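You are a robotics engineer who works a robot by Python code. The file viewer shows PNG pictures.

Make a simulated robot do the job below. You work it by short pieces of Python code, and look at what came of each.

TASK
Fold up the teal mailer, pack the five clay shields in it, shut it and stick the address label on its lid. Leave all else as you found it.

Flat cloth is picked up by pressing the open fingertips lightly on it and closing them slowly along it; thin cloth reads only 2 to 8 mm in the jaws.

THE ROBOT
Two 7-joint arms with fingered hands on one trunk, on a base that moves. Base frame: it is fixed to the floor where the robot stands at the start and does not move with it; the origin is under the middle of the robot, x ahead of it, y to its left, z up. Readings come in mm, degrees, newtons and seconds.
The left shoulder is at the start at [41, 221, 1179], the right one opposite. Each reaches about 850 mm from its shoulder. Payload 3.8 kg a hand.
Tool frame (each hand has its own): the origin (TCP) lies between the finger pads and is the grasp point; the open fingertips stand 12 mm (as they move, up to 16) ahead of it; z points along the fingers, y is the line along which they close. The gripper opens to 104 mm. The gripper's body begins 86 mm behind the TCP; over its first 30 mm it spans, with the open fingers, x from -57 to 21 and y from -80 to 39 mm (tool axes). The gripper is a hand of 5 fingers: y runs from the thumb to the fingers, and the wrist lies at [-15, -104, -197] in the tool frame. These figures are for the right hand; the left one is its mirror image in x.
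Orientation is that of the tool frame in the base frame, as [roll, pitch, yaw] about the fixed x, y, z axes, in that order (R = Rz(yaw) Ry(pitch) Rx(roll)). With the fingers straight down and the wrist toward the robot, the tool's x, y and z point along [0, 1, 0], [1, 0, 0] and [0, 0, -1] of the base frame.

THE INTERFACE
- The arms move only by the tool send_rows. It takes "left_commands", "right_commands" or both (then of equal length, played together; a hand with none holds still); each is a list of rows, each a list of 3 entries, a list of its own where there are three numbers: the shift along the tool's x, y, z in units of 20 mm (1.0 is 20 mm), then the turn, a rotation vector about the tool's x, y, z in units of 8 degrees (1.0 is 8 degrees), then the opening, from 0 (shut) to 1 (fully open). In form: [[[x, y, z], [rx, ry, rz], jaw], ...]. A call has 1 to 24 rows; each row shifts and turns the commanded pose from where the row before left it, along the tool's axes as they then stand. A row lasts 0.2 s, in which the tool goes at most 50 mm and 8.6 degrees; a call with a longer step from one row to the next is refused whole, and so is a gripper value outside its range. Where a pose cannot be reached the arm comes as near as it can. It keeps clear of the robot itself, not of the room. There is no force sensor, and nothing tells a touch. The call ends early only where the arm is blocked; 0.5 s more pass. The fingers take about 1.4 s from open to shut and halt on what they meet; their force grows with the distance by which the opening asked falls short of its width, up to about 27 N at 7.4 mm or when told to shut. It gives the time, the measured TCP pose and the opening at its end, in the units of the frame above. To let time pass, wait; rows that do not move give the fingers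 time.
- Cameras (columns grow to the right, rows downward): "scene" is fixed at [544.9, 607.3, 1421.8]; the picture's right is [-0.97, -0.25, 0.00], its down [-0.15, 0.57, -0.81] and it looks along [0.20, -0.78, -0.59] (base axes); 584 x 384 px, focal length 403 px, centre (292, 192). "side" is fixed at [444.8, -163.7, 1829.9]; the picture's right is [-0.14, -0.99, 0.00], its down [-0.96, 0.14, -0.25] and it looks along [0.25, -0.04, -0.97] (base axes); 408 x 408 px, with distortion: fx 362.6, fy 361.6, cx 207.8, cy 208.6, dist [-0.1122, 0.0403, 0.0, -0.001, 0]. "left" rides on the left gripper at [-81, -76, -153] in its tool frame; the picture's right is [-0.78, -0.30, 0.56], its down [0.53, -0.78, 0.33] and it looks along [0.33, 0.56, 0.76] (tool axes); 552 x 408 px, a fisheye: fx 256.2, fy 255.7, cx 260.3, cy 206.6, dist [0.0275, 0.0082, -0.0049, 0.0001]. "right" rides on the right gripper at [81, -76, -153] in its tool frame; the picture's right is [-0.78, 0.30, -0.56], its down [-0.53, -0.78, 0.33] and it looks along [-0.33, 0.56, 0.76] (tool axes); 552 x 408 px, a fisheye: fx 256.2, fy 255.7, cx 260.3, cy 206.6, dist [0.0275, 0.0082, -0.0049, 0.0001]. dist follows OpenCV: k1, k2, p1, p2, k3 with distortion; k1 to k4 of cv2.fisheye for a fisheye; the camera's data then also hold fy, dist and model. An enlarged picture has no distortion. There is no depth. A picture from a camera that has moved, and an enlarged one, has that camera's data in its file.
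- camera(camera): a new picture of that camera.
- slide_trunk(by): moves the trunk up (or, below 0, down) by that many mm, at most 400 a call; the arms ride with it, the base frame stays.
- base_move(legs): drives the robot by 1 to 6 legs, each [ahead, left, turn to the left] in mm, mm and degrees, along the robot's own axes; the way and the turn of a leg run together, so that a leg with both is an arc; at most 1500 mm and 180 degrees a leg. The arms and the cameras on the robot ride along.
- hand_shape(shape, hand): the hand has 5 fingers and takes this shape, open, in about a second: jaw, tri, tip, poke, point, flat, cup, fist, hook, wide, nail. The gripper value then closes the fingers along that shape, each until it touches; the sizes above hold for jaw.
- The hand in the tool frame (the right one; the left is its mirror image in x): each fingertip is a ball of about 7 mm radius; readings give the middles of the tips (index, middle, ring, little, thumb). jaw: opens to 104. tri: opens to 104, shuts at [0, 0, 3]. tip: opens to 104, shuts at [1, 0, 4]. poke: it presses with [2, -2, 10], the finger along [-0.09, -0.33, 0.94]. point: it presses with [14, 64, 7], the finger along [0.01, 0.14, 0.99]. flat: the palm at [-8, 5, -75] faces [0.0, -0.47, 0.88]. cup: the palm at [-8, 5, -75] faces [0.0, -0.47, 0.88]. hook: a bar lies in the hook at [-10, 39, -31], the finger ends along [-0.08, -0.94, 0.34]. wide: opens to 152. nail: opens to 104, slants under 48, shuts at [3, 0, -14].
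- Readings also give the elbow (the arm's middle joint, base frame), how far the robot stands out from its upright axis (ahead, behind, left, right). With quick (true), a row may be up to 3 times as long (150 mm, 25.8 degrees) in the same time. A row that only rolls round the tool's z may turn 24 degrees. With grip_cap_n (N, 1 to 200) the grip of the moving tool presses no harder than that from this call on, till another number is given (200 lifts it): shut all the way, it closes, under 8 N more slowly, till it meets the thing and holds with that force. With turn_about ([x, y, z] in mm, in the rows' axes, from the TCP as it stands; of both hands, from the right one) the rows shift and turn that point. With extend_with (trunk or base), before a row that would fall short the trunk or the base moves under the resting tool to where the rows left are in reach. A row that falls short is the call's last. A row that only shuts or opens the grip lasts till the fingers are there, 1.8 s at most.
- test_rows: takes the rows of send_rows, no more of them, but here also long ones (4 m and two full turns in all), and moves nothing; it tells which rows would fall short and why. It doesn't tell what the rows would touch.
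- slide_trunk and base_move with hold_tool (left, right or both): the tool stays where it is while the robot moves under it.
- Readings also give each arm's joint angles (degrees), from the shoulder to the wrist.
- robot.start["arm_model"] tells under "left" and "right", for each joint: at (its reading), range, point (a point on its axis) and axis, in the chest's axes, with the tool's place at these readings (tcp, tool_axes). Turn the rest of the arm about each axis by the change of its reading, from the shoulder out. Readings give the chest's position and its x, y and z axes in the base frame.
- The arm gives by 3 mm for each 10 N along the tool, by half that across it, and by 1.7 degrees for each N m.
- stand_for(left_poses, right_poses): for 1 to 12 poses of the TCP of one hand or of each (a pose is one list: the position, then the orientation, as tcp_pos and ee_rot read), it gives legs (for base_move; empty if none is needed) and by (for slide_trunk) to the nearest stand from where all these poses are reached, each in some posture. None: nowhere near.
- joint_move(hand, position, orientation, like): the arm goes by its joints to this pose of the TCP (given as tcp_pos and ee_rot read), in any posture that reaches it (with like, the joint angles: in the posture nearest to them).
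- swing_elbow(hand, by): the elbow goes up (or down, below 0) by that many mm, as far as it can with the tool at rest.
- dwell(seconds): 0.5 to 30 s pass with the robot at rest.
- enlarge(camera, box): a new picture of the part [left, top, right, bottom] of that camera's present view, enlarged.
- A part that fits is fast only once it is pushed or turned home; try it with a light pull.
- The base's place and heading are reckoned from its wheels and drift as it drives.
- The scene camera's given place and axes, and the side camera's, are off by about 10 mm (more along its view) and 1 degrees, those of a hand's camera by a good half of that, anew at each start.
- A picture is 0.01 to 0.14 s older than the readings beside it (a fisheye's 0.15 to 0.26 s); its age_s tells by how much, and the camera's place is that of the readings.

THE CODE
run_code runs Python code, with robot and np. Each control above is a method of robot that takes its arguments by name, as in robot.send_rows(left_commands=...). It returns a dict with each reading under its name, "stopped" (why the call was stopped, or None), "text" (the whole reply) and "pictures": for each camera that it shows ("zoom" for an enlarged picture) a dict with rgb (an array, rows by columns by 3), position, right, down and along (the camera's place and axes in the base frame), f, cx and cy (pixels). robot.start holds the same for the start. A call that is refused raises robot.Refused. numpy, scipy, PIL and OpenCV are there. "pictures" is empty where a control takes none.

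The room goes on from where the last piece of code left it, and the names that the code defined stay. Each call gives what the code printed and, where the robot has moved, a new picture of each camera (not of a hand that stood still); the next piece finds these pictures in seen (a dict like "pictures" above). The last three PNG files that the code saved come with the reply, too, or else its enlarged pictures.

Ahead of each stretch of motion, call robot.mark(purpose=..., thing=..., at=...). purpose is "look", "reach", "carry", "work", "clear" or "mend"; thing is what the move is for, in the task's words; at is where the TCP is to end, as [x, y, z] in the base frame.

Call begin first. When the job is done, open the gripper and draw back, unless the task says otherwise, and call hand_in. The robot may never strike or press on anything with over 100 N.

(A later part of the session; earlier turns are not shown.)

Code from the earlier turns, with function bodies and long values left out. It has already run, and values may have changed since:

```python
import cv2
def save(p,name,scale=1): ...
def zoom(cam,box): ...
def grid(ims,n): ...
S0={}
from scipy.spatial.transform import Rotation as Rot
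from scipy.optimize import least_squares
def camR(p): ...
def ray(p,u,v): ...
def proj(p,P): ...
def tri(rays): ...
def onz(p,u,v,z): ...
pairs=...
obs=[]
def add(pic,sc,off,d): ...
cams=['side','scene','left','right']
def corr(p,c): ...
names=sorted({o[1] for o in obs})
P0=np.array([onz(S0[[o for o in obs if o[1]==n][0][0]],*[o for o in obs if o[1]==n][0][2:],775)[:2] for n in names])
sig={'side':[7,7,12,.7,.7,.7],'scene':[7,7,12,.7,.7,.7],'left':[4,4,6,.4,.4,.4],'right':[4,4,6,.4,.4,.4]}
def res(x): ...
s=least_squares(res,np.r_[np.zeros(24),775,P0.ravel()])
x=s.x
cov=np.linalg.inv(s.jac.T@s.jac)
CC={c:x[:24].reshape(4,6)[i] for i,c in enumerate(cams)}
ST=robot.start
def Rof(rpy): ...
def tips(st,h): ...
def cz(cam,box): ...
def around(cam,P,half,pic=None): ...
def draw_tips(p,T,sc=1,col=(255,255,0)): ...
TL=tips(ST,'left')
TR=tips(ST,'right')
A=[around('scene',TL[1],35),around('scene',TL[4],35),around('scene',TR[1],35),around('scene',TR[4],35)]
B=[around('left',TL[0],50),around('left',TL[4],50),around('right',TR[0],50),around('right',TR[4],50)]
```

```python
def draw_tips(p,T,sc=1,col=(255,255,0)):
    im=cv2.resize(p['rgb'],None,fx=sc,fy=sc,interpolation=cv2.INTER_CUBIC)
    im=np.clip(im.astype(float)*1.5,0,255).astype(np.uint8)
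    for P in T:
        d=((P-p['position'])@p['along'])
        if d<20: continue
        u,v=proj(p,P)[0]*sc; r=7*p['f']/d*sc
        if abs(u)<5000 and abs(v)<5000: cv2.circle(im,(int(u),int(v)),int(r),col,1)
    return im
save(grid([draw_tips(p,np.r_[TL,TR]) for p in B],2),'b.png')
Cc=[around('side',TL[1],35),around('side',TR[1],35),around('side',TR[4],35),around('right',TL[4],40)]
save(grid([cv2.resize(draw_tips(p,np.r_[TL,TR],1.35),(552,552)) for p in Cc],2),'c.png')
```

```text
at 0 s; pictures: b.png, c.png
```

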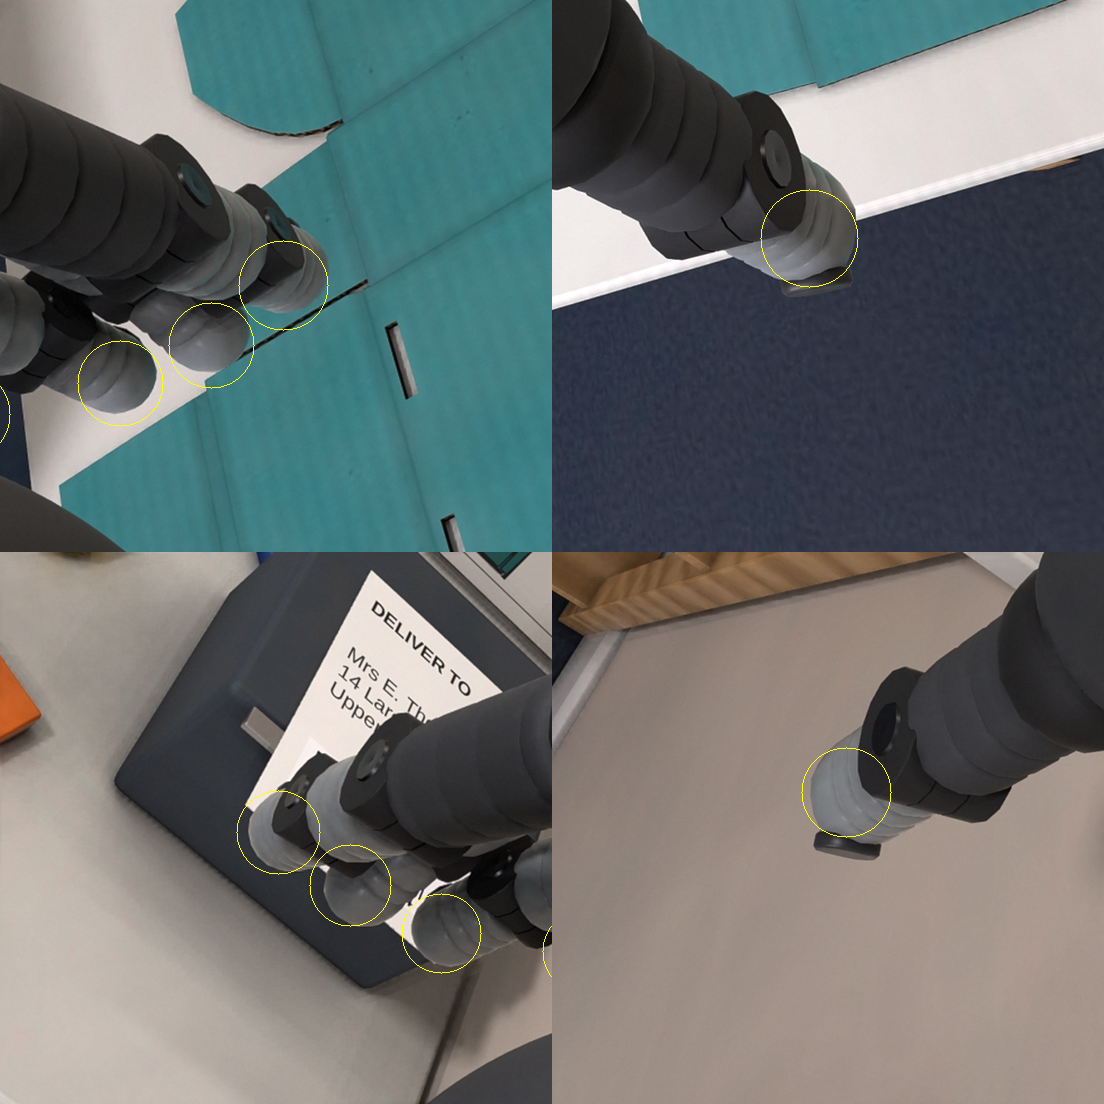

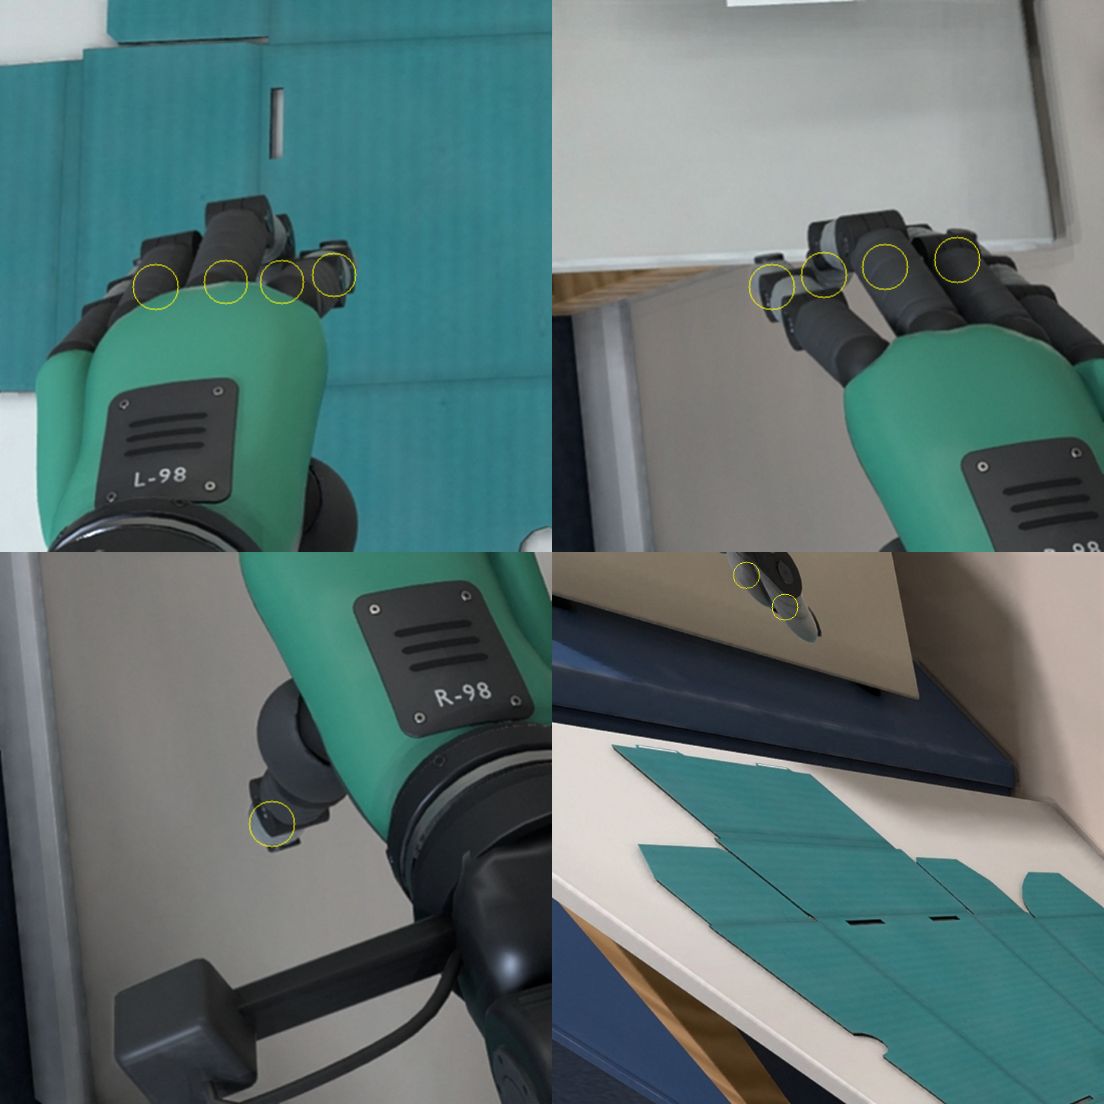

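```python
# fingertip observations (pictures already carry the first correction: undo it)
def uncorr(p,cam):
    q=dict(p); raw=ST['pictures'][cam]
    for k in ('position','right','down','along'): q[k]=raw[k]
    return q
fobs=[('scene',uncorr(A[1],'scene'),TL[4],279,205),('scene',uncorr(A[3],'scene'),TR[4],291,196),
('left',uncorr(B[0],'left'),TL[0],290,278),('left',uncorr(B[0],'left'),TL[1],207,331),('left',uncorr(B[0],'left'),TL[2],118,375),('left',uncorr(B[1],'left'),TL[4],260,238),
('right',uncorr(B[2],'right'),TR[0],285,283),('right',uncorr(B[2],'right'),TR[1],361,336),('right',uncorr(B[2],'right'),TR[2],446,378),('right',uncorr(B[3],'right'),TR[4],298,240),
('side',uncorr(Cc[0],'side'),TL[0],335/1.353,270/1.353),('side',uncorr(Cc[1],'side'),TR[0],218/1.353,288/1.353),('side',uncorr(Cc[2],'side'),TR[4],272/1.353,273/1.353)]
def res2(x):
    r=list(res(x)); C=x[:24].reshape(4,6)
    for cam,p,P,u,v in fobs:
        q=corr(p,C[cams.index(cam)]); d=(P-q['position'])@q['along']
        r+=list((proj(q,P)[0]-[u,v])*d/q['f']/1.3)
    return np.array(r)
s=least_squares(res2,x); x=s.x; print(x[:24].reshape(4,6),x[24]); print(s.fun[-26:])
cov=np.linalg.inv(s.jac.T@s.jac); print(np.sqrt(np.diag(cov))[24:28])
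CC={c:x[:24].reshape(4,6)[i] for i,c in enumerate(cams)}; ZT=x[24]
PT={n:p for n,p in zip(names,x[25:].reshape(-1,2))}
ctr=(PT['sLB']+PT['sLF']+PT['sRB']+PT['sRF'])/4
dv=(PT['iLB']+PT['iLF']-PT['iRB']-PT['iRF']); yaw=np.degrees(np.arctan2(dv[1],dv[0]))-90
print(ctr,yaw)
def setbox(cx,cy,yaw_,z):
    global BO,BR,BYAW
    BO=np.array([cx,cy,z]); BYAW=yaw_; BR=Rot.from_euler('z',yaw_,degrees=True).as_matrix()
def W(p): return BO+np.array(p,float)@BR.T
def Bx(P): return (np.array(P,float)-BO)@BR
setbox(*ctr,yaw,ZT)
for n in names: print(n,Bx([*PT[n],ZT]))
def ortho(pics,xr,yr,z=0,res_=2.0,gridstep=20,gain=1.6):
    xs=np.arange(xr[1],xr[0],-1/res_); ys=np.arange(yr[1],yr[0],-1/res_)
    X,Y=np.meshgrid(xs,ys,indexing='ij'); P=W(np.stack([X.ravel(),Y.ravel(),np.full(X.size,z)],1))
    out=np.zeros(X.shape+(3,),np.uint8)
    for p in pics:
        uv=proj(p,P).reshape(X.shape+(2,)).astype(np.float32)-0.5; H,Wd=p['rgb'].shape[:2]
        m=(uv[...,0]>1)&(uv[...,0]<Wd-2)&(uv[...,1]>1)&(uv[...,1]<H-2)
        im=cv2.remap(p['rgb'],uv[...,0],uv[...,1],cv2.INTER_CUBIC); out[m]=im[m]
    out=np.clip(out*float(gain),0,255).astype(np.uint8)
    for gx in range(int(np.ceil(xr[0]/gridstep))*gridstep,xr[1],gridstep):
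        r=int((xr[1]-gx)*res_); cv2.putText(out,str(gx),(0,r),0,0.35,(255,255,0),1)
        for gy in range(int(np.ceil(yr[0]/gridstep))*gridstep,yr[1],gridstep):
            c=int((yr[1]-gy)*res_); cv2.circle(out,(c,r),1,(255,0,0),-1)
    for gy in range(int(np.ceil(yr[0]/gridstep))*gridstep,yr[1],gridstep*2):
        cv2.putText(out,str(gy),(int((yr[1]-gy)*res_)-8,10),0,0.35,(255,255,0),1)
    return out
def tiles(cam,box,n,m):
    l,t,r_,b=box; w=(r_-l)/n; h=(b-t)/m
    return [cz(cam,[int(l+i*w-3),int(t+j*h-3),int(l+(i+1)*w+3),int(t+(j+1)*h+3)]) for i in range(n) for j in range(m)]
T0=tiles('side',[45,100,355,290],5,3)
save(ortho(T0,(-200,400),(-300,300),res_=2),'a.png')
save(ortho(T0,(-200,400),(-640,-140),res_=2),'b.png')
```

```text
[[ 4.14 -1.04  4.08  0.04  0.08 -0.03]
 [ 0.53  2.37 16.35  0.99  0.84 -0.49]
 [-2.02  3.12  6.47 -0.21  0.17 -0.17]
 [ 2.54  1.05 -7.34  0.46 -0.27  0.11]] 801.8866775220314
[ 0.93 -0.76  0.41  0.53 -0.86 -0.05  0.51  0.8   0.36  0.07 -0.41 -1.13 -0.14 -0.29 -0.7  -0.24  0.03  0.51  0.17 -0.03 -0.27  0.2   0.7  -0.52  0.09 -0.28]
[1.27 1.59 1.41 0.97]
[715.18 -20.36] -5.381477196484354
eLB [115.78 168.15   0.  ]
eLF [-115.91  167.48    0.  ]
eRB [ 115.63 -167.87    0.  ]
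eRF [-115.74 -168.4     0.  ]
fL [-134.27  105.9     0.  ]
fR [-133.86 -106.66    0.  ]
iLB [ 60.76 248.22   0.  ]
iLF [-60.92 247.88   0.  ]
iRB [  60.74 -247.93    0.  ]
iRF [ -60.9 -247.6    0. ]
lidL [264.49  98.33   0.  ]
lidR [264.5 -97.    0. ]
nL [-134.     10.34    0.  ]
nR [-134.    -11.81    0.  ]
sLB [ 35.3 102.1   0. ]
sLF [-35.34 102.03   0.  ]
sRB [  35.27 -101.89    0.  ]
sRF [ -35.23 -102.25    0.  ]
wL [237.07 156.     0.  ]
at 0 s; pictures: a.png, b.png
```

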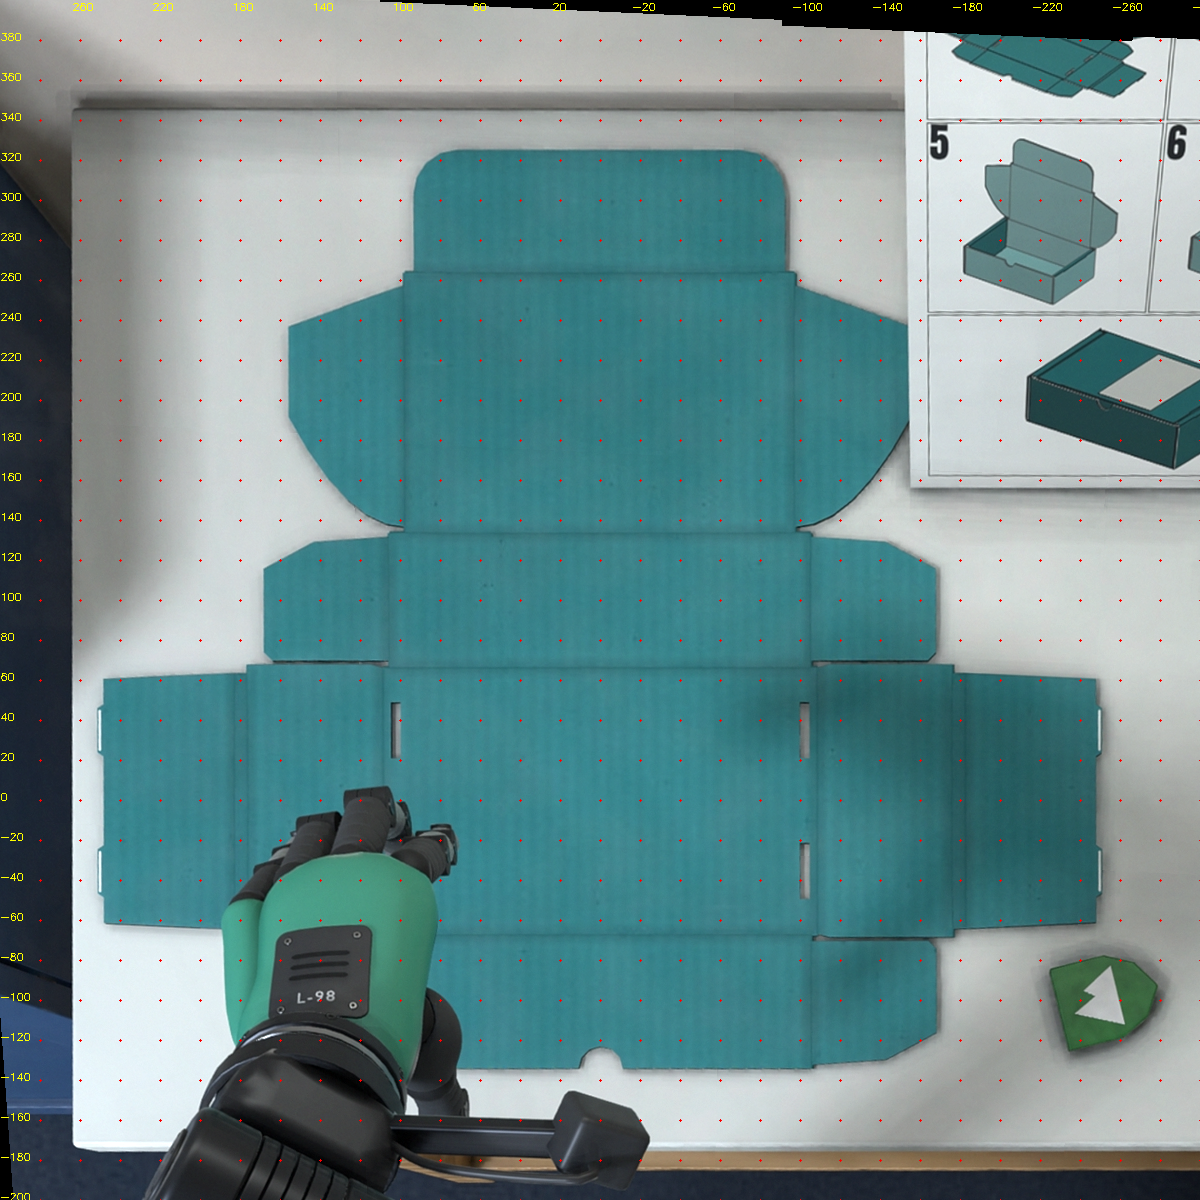

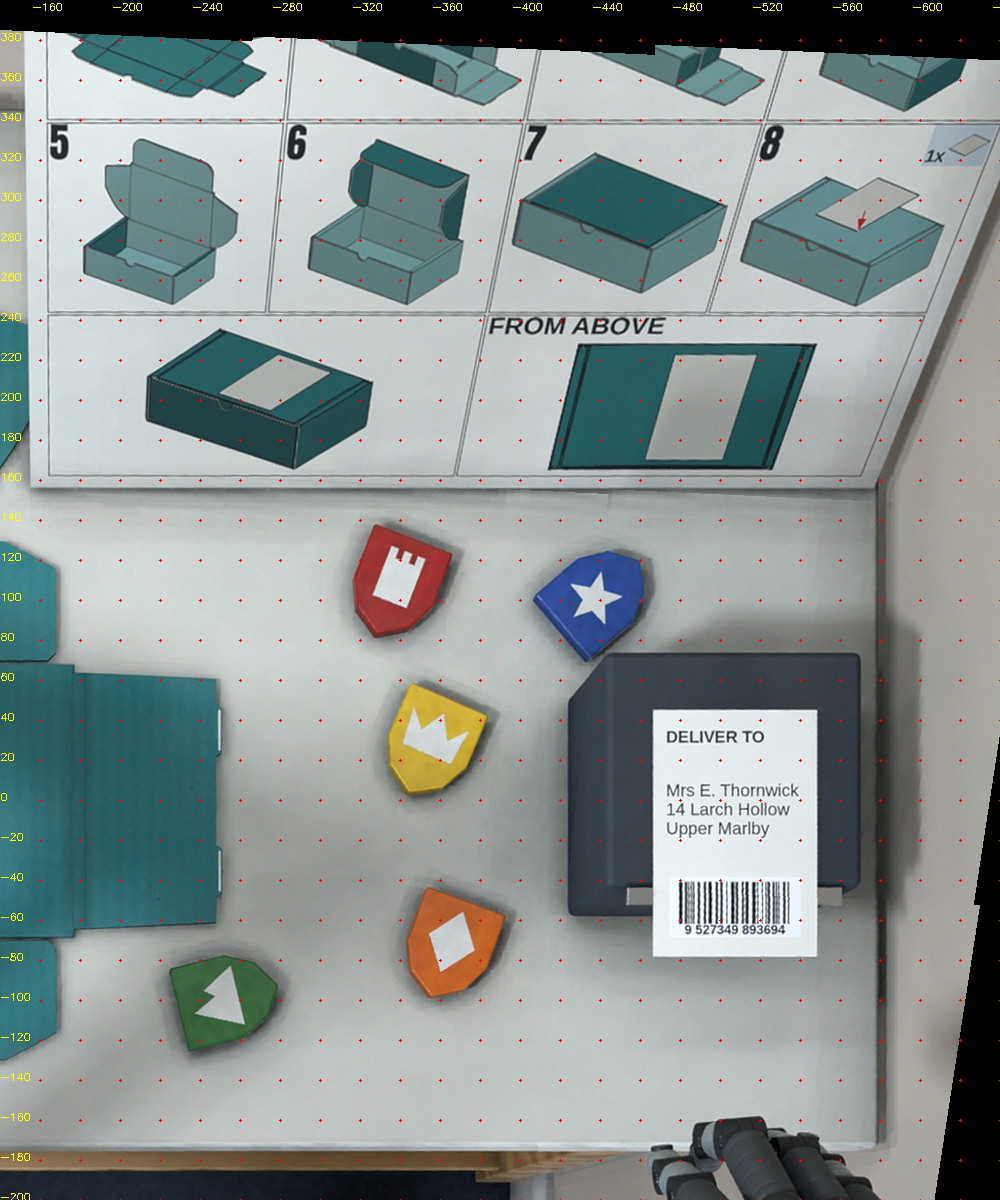

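```python
F={c:corr(robot.camera(camera=c)['pictures'][c],CC[c]) for c in cams}
def br(p,g=1.5): return np.clip(p['rgb']*float(g),0,255).astype(np.uint8)
save(br(F['side']),'a.png',3)
save(br(F['scene']),'b.png',2)
h=cz('scene',[280,85,460,230]); save(br(h),'c.png',2)
```

```text
at 0 s; pictures: a.png, b.png, c.png
```

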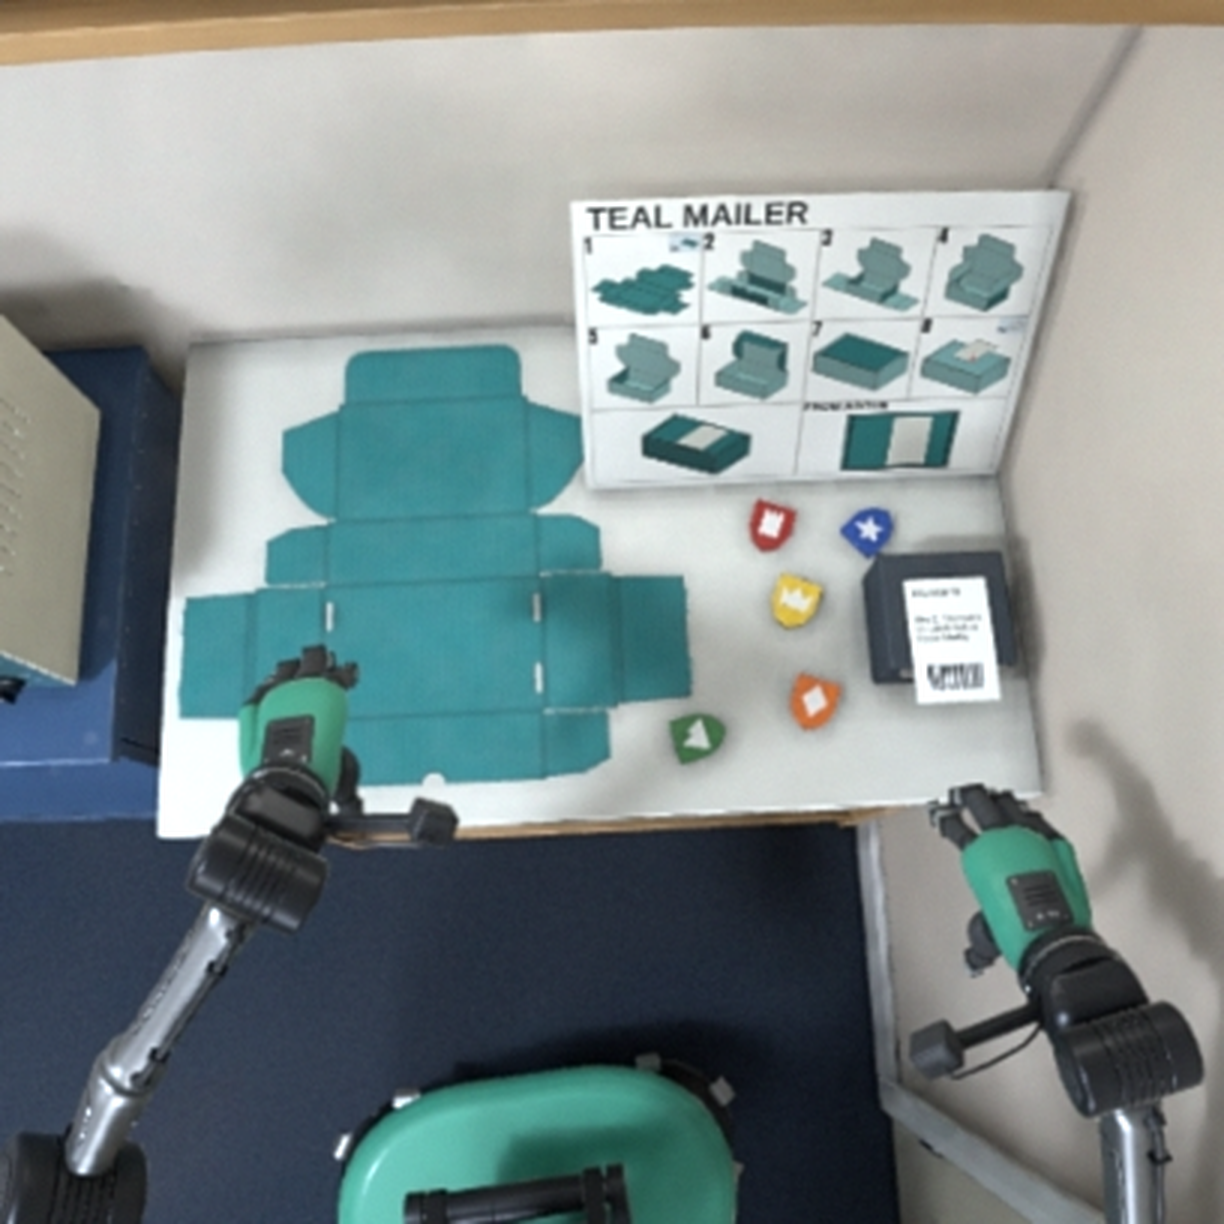

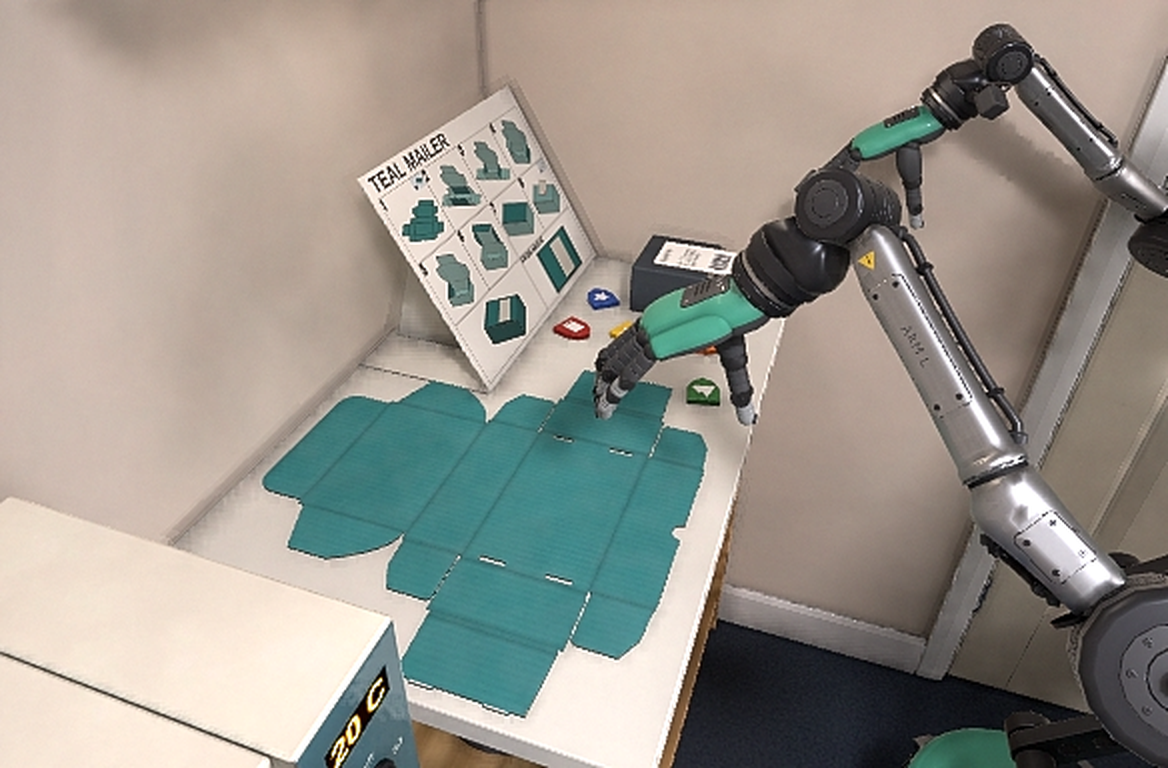

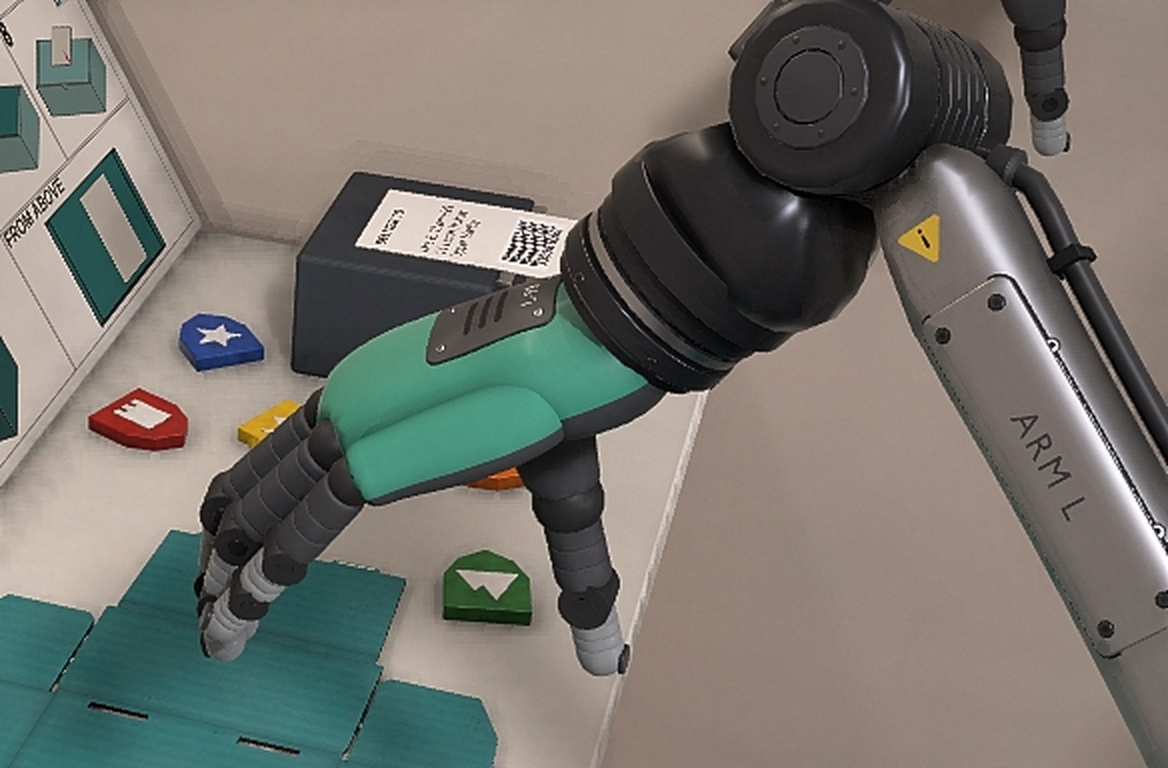

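```python
def T2(a,b):
    P,e=tri([ray(*a),ray(*b)]); return Bx(P),np.round(e,1)
R1=corr(S0['right1'],CC['right']); R2=corr(S0['right2'],CC['right'])
print('sheet TL',T2((F['side'],571/3,202/3),(F['scene'],358/2,178/2)))
print('sheet BL',T2((F['side'],587/3,490/3),(F['scene'],488/2,393/2)))
print('sheet TR',T2((F['side'],1070/3,191/3),(F['scene'],509/2,82/2)))
print('oven back bottom',T2((F['side'],98/3,413/3),(R1,555/2,222/2)))
for z in (250,280,310): print('oven top corner if z',z,Bx(onz(F['scene'],389/2,617/2,ZT+z)),Bx(onz(F['scene'],10/2,497/2,ZT+z)))
print('oven front bottom',Bx(onz(F['side'],78/3,683/3,ZT-20)))
print('base front',[onz(F['side'],u/3,v/3,z) for u,v,z in ((610,1066,250),(650,1055,100),(400,1092,100))])
print('wall at floor',Bx(onz(F['side'],880/3,1080/3,0)),'robot',Bx([0,0,0]))
E=[around('scene',W([-95,168,0]),12,F0) for F0 in [ST['pictures']]]+[around('scene',W([-40,250,0]),14),around('scene',W([230,150,0]),14),around('scene',W([-134,0,0]),12)]
save(grid([br(p) for p in E],2),'a.png')
E=[around('right',W([-134,0,0]),14),around('right',W([-50,-250,0]),14),around('left',W([-134,0,0]),14),around('left',TL[4],22)]
save(grid([br(p) for p in E],2),'b.png')
E=[around('scene',TL[4],12),around('scene',TL[1],14),around('scene',TR[4],8),around('scene',W([0,-500,60]),40)]
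save(grid([br(p,2) for p in E],2),'c.png')
```

```text
sheet TL (array([ 305.87, -156.27,  264.09]), array([0.9, 0.9]))
sheet BL (array([ 157.71, -155.76,   -1.1 ]), array([1.7, 1.7]))
sheet TR (array([ 300.76, -572.31,  269.62]), array([0.4, 0.4]))
oven back bottom (array([263.37, 348.19,  15.23]), array([1.2, 1.2]))
oven top corner if z 250 [-35.97 362.02 250.  ] [236.07 361.89 250.  ]
oven top corner if z 280 [-51.79 381.75 280.  ] [197.47 381.63 280.  ]
oven top corner if z 310 [-67.61 401.47 310.  ] [158.88 401.37 310.  ]
oven front bottom [-16.83 362.94 -20.  ]
base front [array([ 232.71, -121.76,  250.  ]), array([ 219.78, -179.36,  100.  ]), array([216.65, 201.54, 100.  ])]
wall at floor [-551.36 -572.82 -801.89] robot [-713.94  -46.8  -801.89]
at 0 s; pictures: a.png, b.png, c.png
```

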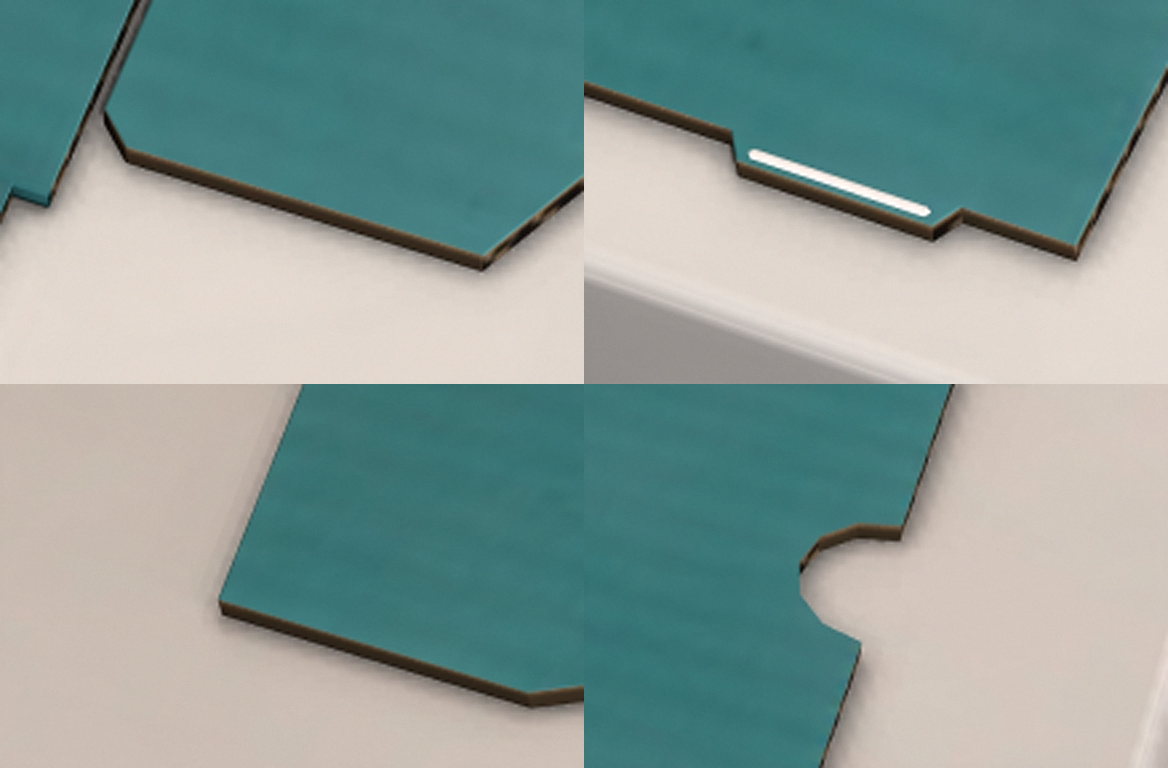

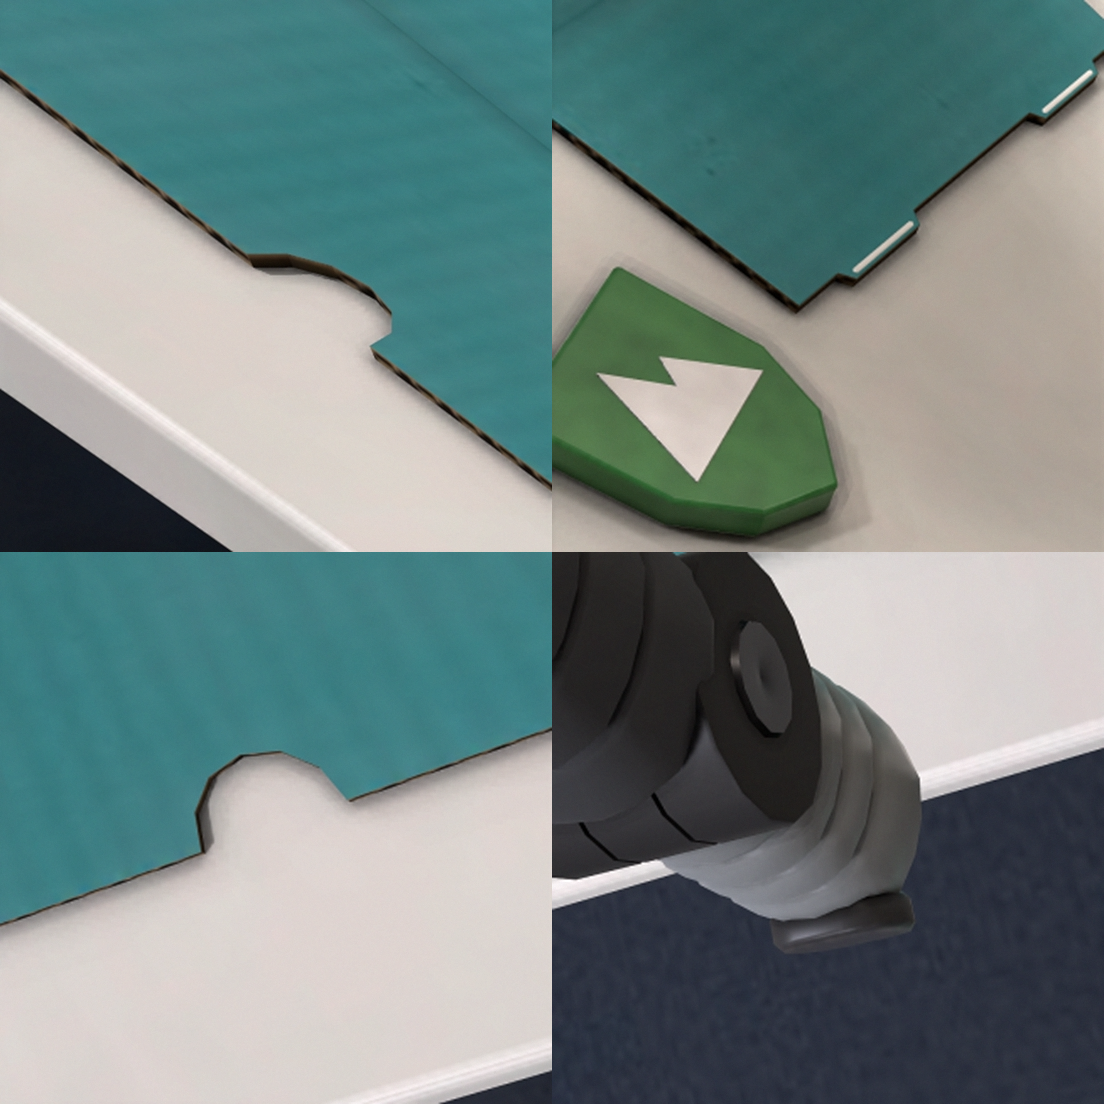

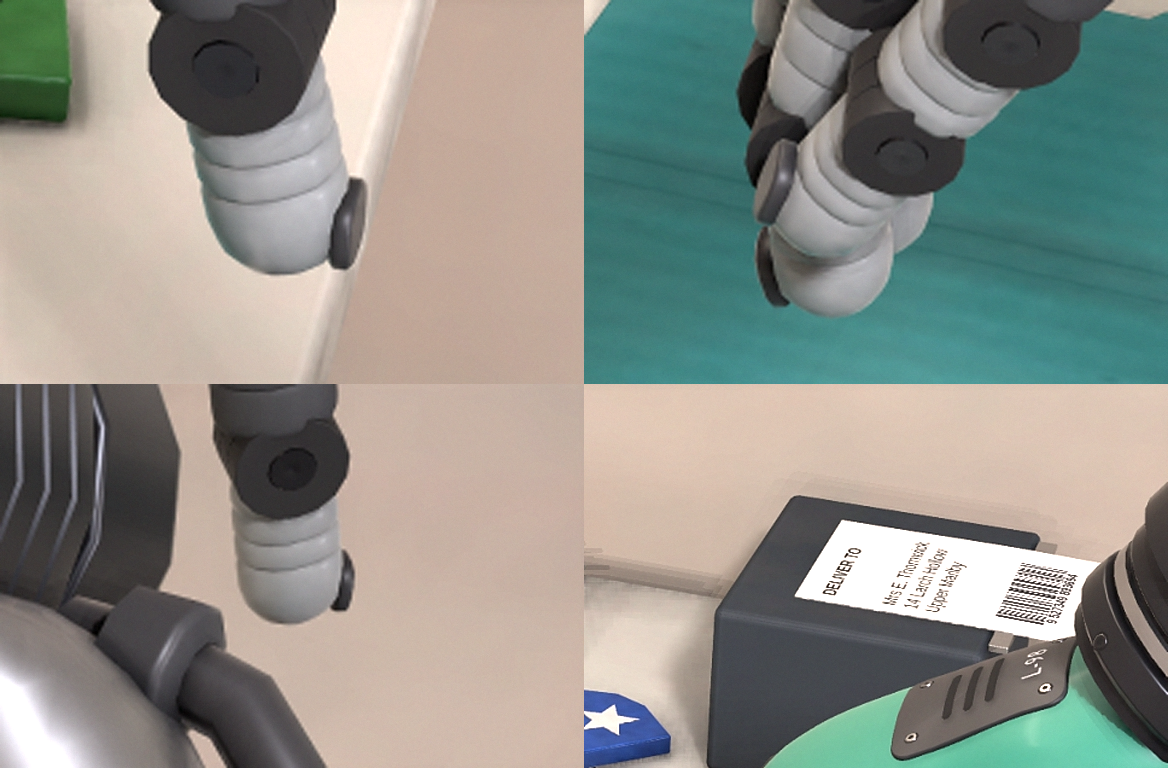

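```python
def onplane(p,u,v,P0,n):
    o,d=ray(p,u,v); return o+d*((np.array(P0)-o)@n)/(d@n)
RL=Rof(ST['left_ee_rot']); PL=np.array(ST['left_tcp_pos'])
def toolpt(u,v,xx): return (onplane(h,u/2,v/2,PL+RL[:,0]*xx,RL[:,0])-PL)@RL
for n,u,v,xx in [('lit MCP',345,485,48),('lit PIP',286,565,50),('lit DIP',249,606,49),('lit tip',230,632,43),('ring MCP',325,442,27),('ring PIP',233,541,34),('ring DIP',207,607,34),('mid PIP',212,513,16),('mid DIP',203,583,17),('th base',555,455,-3),('th MCP',570,500,-2),('th IP',588,606,7),('th tip',599,650,-1),('palm low',560,440,50),('palm low2',372,503,50),('flange top',570,235,15),('flange bot',700,390,15),('wrist',808,88,65),('back',430,315,5),('back2',325,385,0)]:
    print(n,toolpt(u,v,xx))
# cabinet edge
print('cab far corner',T2((F['side'],144/3,346/3),(R1,703/2,327/2)))
print('table far-left corner',T2((F['side'],188/3,341/3),(R1,752/2,375/2)))
for z in (-40,-20,0,20): print(z,Bx(onz(F['side'],111/3,758/3,ZT+z)),Bx(onz(F['side'],144/3,346/3,ZT+z)))
for z in (220,230,240): print('oven top corner if z',z,Bx(onz(F['scene'],389/2,617/2,ZT+z)),Bx(onz(F['scene'],10/2,497/2,ZT+z)))
E=[cz('side',[0,95,90,185]),cz('side',[0,195,90,285])]
save(np.hstack([br(p) for p in E]),'a.png',1.5)
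save(br(cz('right',[0,0,130,130]),2),'b.png',1.5)
```

```text
lit MCP [ 48.    23.56 -79.23]
lit PIP [ 50.    39.34 -48.98]
lit DIP [ 49.    50.3  -30.81]
lit tip [ 43.    57.14 -15.07]
ring MCP [ 27.    33.46 -79.79]
ring PIP [ 34.    59.12 -43.55]
ring DIP [ 34.    66.72 -16.61]
mid PIP [ 16.    69.9  -40.48]
mid DIP [ 17.    71.94 -13.25]
th base [ -3.   -34.05 -68.15]
th MCP [ -2.   -40.6  -53.22]
th IP [  7.   -51.13 -20.46]
th tip [ -1.   -56.86   1.93]
palm low [  50.    -36.13 -105.77]
palm low2 [ 50.    14.97 -75.69]
flange top [  15.    -30.09 -151.49]
flange bot [  15.    -72.82 -107.8 ]
wrist [  65.    -82.64 -221.31]
back [   5.      7.84 -115.29]
back2 [ -0.    38.7  -83.54]
cab far corner (array([349.55, 313.46,  -2.95]), array([1.5, 1.5]))
table far-left corner (array([349.08, 264.87,   0.14]), array([0.3, 0.3]))
-40 [-90.99 332.86 -40.  ] [370.12 332.01 -40.  ]
-20 [-94.06 323.37 -20.  ] [358.39 322.53 -20.  ]
0 [-97.12 313.88  -0.  ] [346.67 313.05  -0.  ]
20 [-100.18  304.39   20.  ] [334.94 303.58  20.  ]
oven top corner if z 220 [-20.15 342.29 220.  ] [274.66 342.15 220.  ]
oven top corner if z 230 [-25.42 348.87 230.  ] [261.8  348.73 230.  ]
oven top corner if z 240 [-30.7  355.44 240.  ] [248.93 355.31 240.  ]
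at 0 s; pictures: a.png, b.png
```

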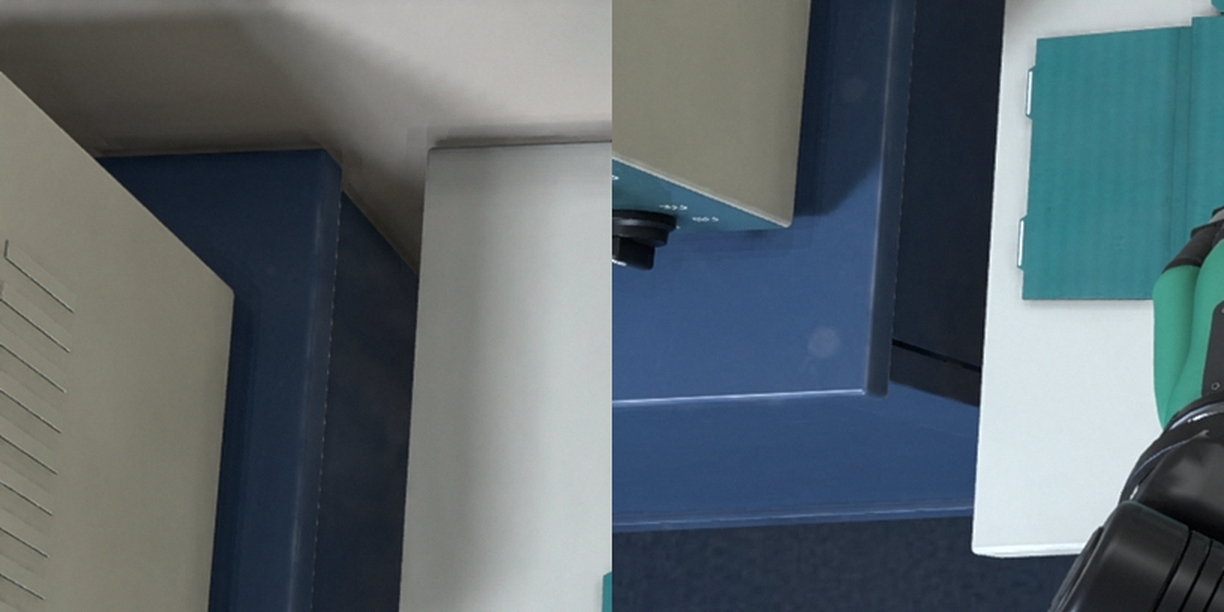

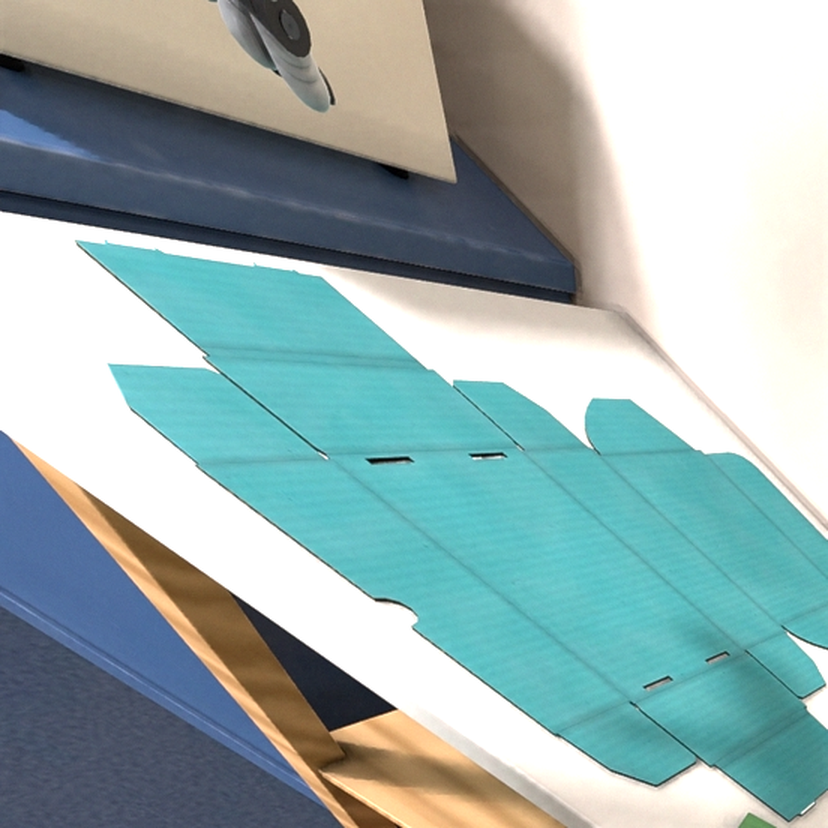

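```python
AM=robot.start['arm_model']
TO=BO.copy(); TRm=BR.copy()
def WT(p): return TO+np.array(p,float)@TRm.T
def Tx(P): return (np.array(P,float)-TO)@TRm
R0=np.array([[0,1,0],[1,0,0],[0,0,-1.]]).T
def rx(a): return Rot.from_euler('x',a,degrees=True).as_matrix()
def ry(a): return Rot.from_euler('y',a,degrees=True).as_matrix()
def rz(a): return Rot.from_euler('z',a,degrees=True).as_matrix()
def ori(psi=0,tau=0,rho=0): return rz(psi)@rx(rho)@ry(-tau)@R0
def rod(a,t):
    K=np.array([[0,-a[2],a[1]],[a[2],0,-a[0]],[-a[1],a[0],0]]); return np.eye(3)+np.sin(t)*K+(1-np.cos(t))*K@K
AMn={h_:dict(at=np.array(m['at']),pt=np.array(m['point']),ax=np.array(m['axis'])/np.linalg.norm(m['axis'],axis=1)[:,None],tcp=np.array(m['tcp']),R=np.array(m['tool_axes']).T,rng=np.array(m['range'])) for h_,m in AM.items()}
def fk(h_,q,full=False):
    m=AMn[h_]; R=np.eye(3); t=np.zeros(3); pts=[]; axs=[]
    for i in range(7):
        pts.append(R@m['pt'][i]+t); axs.append(R@m['ax'][i])
        Ri=rod(m['ax'][i],np.radians(q[i]-m['at'][i])); t=t+R@(m['pt'][i]-Ri@m['pt'][i]); R=R@Ri
    p=R@m['tcp']+t; Rt=R@m['R']
    return (p,Rt,np.array(pts),np.array(axs)) if full else (p,Rt)
def ik(h_,P,R,chest,q0,it=150):
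    cp,cR=chest; p=(P-cp)@cR; Rt=cR.T@R; m=AMn[h_]; q=np.array(q0,float); lo,hi=m['rng'].T; mid=(lo+hi)/2; hw=(hi-lo)/2
    for k in range(it):
        pp,RR,pts,axs=fk(h_,q,True)
        e=np.r_[(p-pp)/200,Rot.from_matrix(Rt@RR.T).as_rotvec()]
        J=np.r_[np.cross(axs,pp-pts).T/200,axs.T]
        Ji=J.T@np.linalg.inv(J@J.T+1e-3*np.eye(6))
        u=(q-mid)/hw; g=-0.25*np.sign(u)*np.abs(u)**5
        dq=Ji@e+((np.eye(7)-Ji@J)@g if k<it-15 else 0); dq*=min(1,0.25/(np.abs(dq).max()+1e-9))
        q=np.clip(q+np.degrees(dq),lo+1,hi-1)
    pp,RR,pts,axs=fk(h_,q,True)
    return q,np.linalg.norm(p-pp),np.degrees(Rot.from_matrix(Rt@RR.T).magnitude()),cp+pts@cR.T
def chest_at(ahead,left,turn,dz=0):
    cR=np.array(ST['chest axes']).T; return np.array([ahead,left,0])+rz(turn)@np.array(ST['chest position'])+[0,0,dz],rz(turn)@cR
D=np.array([-134,35,0.])
keys={'right':[('drag0',[0,0,10],ori(0,0)),('drag1',D+[-20,0,10],ori(0,0)),('hold tilt',D+[0,0,10],ori(20,35)),('front under',D+[-70,-20,10],ori(35,45)),('front over',D+[0,0,80],ori(35,30)),('ears',D+[0,-150,45],ori(0,0,40)),('side under',D+[-20,-220,20],ori(20,40)),('side up',D+[0,-60,120],ori(90,20)),('side pinch',D+[0,-105,25],ori(90,0)),('blue',[100,-435,12],ori(-45,0)),('red',[110,-340,12],ori(70,10)),('label',[-55,-480,85],ori(0,80))],
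'left':[('wing0',D+[215,135,90],ori(130,-70)),('wing0b',D+[215,135,90],ori(150,-60)),('wing90',D+[20,135,165],ori(40,0,-70)),('wing120',D+[-60,135,150],ori(20,0,-60)),('hold',D+[0,40,10],ori(-70,0)),('side pinch',D+[0,105,25],ori(-90,0)),('side under',D+[-20,220,20],ori(-20,40))]}
np.set_printoptions(precision=0)
for st in [(120,10,-5.4),(160,10,-5.4)]:
    ch=chest_at(*st); print(st,Tx(ch[0]))
    for h_,ks in keys.items():
        q=AMn[h_]['at']
        for n,p,R in ks:
            q1,e1,e2,pts=ik(h_,WT(p),TRm@R,ch,q)
            print(h_,n,q1,round(e1),round(e2),'elb',Tx(pts[3]),'wr',Tx(pts[5]))
```

```text
(120, 10, -5.4) [-594.  -25.  381.]
right drag0 [ 63.  11. -71.  73.  23. -71.  62.] 0 0 elb [-306. -275.  224.] wr [-105.  -15.  207.]
right drag1 [ 42.  13. -67. 103.   4. -91.  67.] 0 0 elb [-374. -283.  148.] wr [-258.   20.  207.]
right hold tilt [ 13.  19. -54. 109. -38. -44.  58.] 0 0 elb [-504. -316.   96.] wr [-316.  -47.  112.]
right front under [-16.  15. -32. 117.  -0.  -8.   1.] 0 0 elb [-639. -308.  103.] wr [-370. -120.   76.]
right front over [ 21.  24. -49. 120.   1. -47.  30.] 0 0 elb [-464. -347.  117.] wr [-280.  -86.  199.]
right ears [  8.  39. -21. 119.  44. -49.  46.] 0 0 elb [-518. -422.  144.] wr [-238. -253.  186.]
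right side under [-23.  25.  -6. 124.  24. -14.  -6.] 0 0 elb [-657. -365.  129.] wr [-343. -270.  104.]
right side up [ 47.  33. -44.  98.  94. -67. -51.] 0 0 elb [-371. -390.  198.] wr [-119. -191.  270.]
right side pinch [ 55.  37. -61.  94.  84. -66. -47.] 0 0 elb [-359. -400.  222.] wr [-119. -174.  222.]
right blue [ 63.  24. -34.  37.  12. -62.  52.] 0 0 elb [-311. -348.  249.] wr [  15. -372.  209.]
right red [ 71.  22. -23.  17.  75. -80. -94.] 72 4 elb [-294. -344.  284.] wr [  13. -439.  210.]
right label [ -2.  47. -11.  77.  46.  52.   3.] 0 0 elb [-555. -457.  173.] wr [-267. -495.   16.]
left wing0 [ 47.  14.  -5.  68.  39. -86. 132.] 0 0 elb [-347.  262.  180.] wr [-27. 275. 256.]
left wing0b [ 48.  -7.  13.  73.  -1. -95. 143.] 0 0 elb [-339.  165.  180.] wr [-29. 216. 279.]
left wing90 [-15.  20.   6. 136.  23. -40.  78.] 0 0 elb [-624.  299.  111.] wr [-316.  249.  218.]
left wing120 [-24.  21.  20. 140.  59. -53.  42.] 0 0 elb [-665.  309.  129.] wr [-353.  302.  236.]
left hold [ 43.  46. -53. 103.  74. -59. -30.] 0 0 elb [-408.  390.  213.] wr [-156.  178.  207.]
left side pinch [ 48.  51. -52.  95.  94. -70. -62.] 0 0 elb [-405.  407.  238.] wr [-119.  245.  222.]
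left side under [-31.  49.   5. 117. -13.   2.  54.] 0 0 elb [-646.  417.  207.] wr [-343.  340.  104.]
(160, 10, -5.4) [-554.  -21.  381.]
right drag0 [ 59.  16. -71.  85.  20. -76.  65.] 0 0 elb [-280. -294.  208.] wr [-104.  -15.  207.]
right drag1 [ 21.   5. -54. 110. -15. -93.  52.] 0 0 elb [-424. -243.   98.] wr [-258.   20.  207.]
right hold tilt [  6.  20. -54. 115. -43. -45.  58.] 0 0 elb [-499. -320.   94.] wr [-316.  -47.  112.]
right front under [-25.  15. -31. 121.   5.  -6.  -9.] 0 0 elb [-639. -305.  119.] wr [-370. -120.   76.]
right front over [ 14.  25. -48. 126.  -4. -49.  29.] 0 0 elb [-458. -348.  109.] wr [-280.  -86.  199.]
right ears [ -1.  41. -17. 126.  42. -49.  47.] 0 0 elb [-516. -427.  149.] wr [-238. -253.  186.]
right side under [-32.  24.  -3. 129.  31. -11. -16.] 0 0 elb [-657. -358.  148.] wr [-343. -270.  104.]
right side up [ 42.  38. -43. 108.  93. -64. -47.] 0 0 elb [-355. -408.  194.] wr [-119. -191.  270.]
right side pinch [ 51.  42. -61. 104.  82. -64. -43.] 0 0 elb [-340. -419.  220.] wr [-119. -174.  222.]
right blue [ 52.  32. -32.  58.  14. -70.  56.] 0 0 elb [-314. -384.  217.] wr [  15. -372.  209.]
right red [ 69.  24. -22.  19.  77. -81. -95.] 40 2 elb [-261. -351.  276.] wr [  43. -453.  201.]
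right label [  16.   -7.   59.   83.  112.  -65. -114.] 0 0 elb [-449. -230.   91.] wr [-267. -495.   16.]
left wing0 [ 38.  15.  -4.  82.  40. -90. 136.] 0 0 elb [-340.  275.  153.] wr [-27. 275. 256.]
left wing0b [  40.   -8.   10.   86.    1. -100.  144.] 0 0 elb [-329.  166.  152.] wr [-29. 216. 279.]
left wing90 [-24.  18.   8. 142.  23. -38.  76.] 0 0 elb [-628.  294.  123.] wr [-316.  249.  218.]
left wing120 [-32.  13.  24. 143.  62. -54.  35.] 29 4 elb [-668.  276.  139.] wr [-350.  311.  217.]
left hold [ 38.  50. -52. 112.  70. -58. -25.] 0 0 elb [-390.  410.  214.] wr [-156.  178.  207.]
left side pinch [ 42.  56. -50. 105.  92. -67. -58.] 0 0 elb [-391.  429.  240.] wr [-119.  245.  222.]
left side under [-41.  43.  11. 123. -27.   5.  64.] 0 0 elb [-647.  404.  213.] wr [-343.  340.  104.]
at 0 s; pictures: none, as the robot has not moved
```

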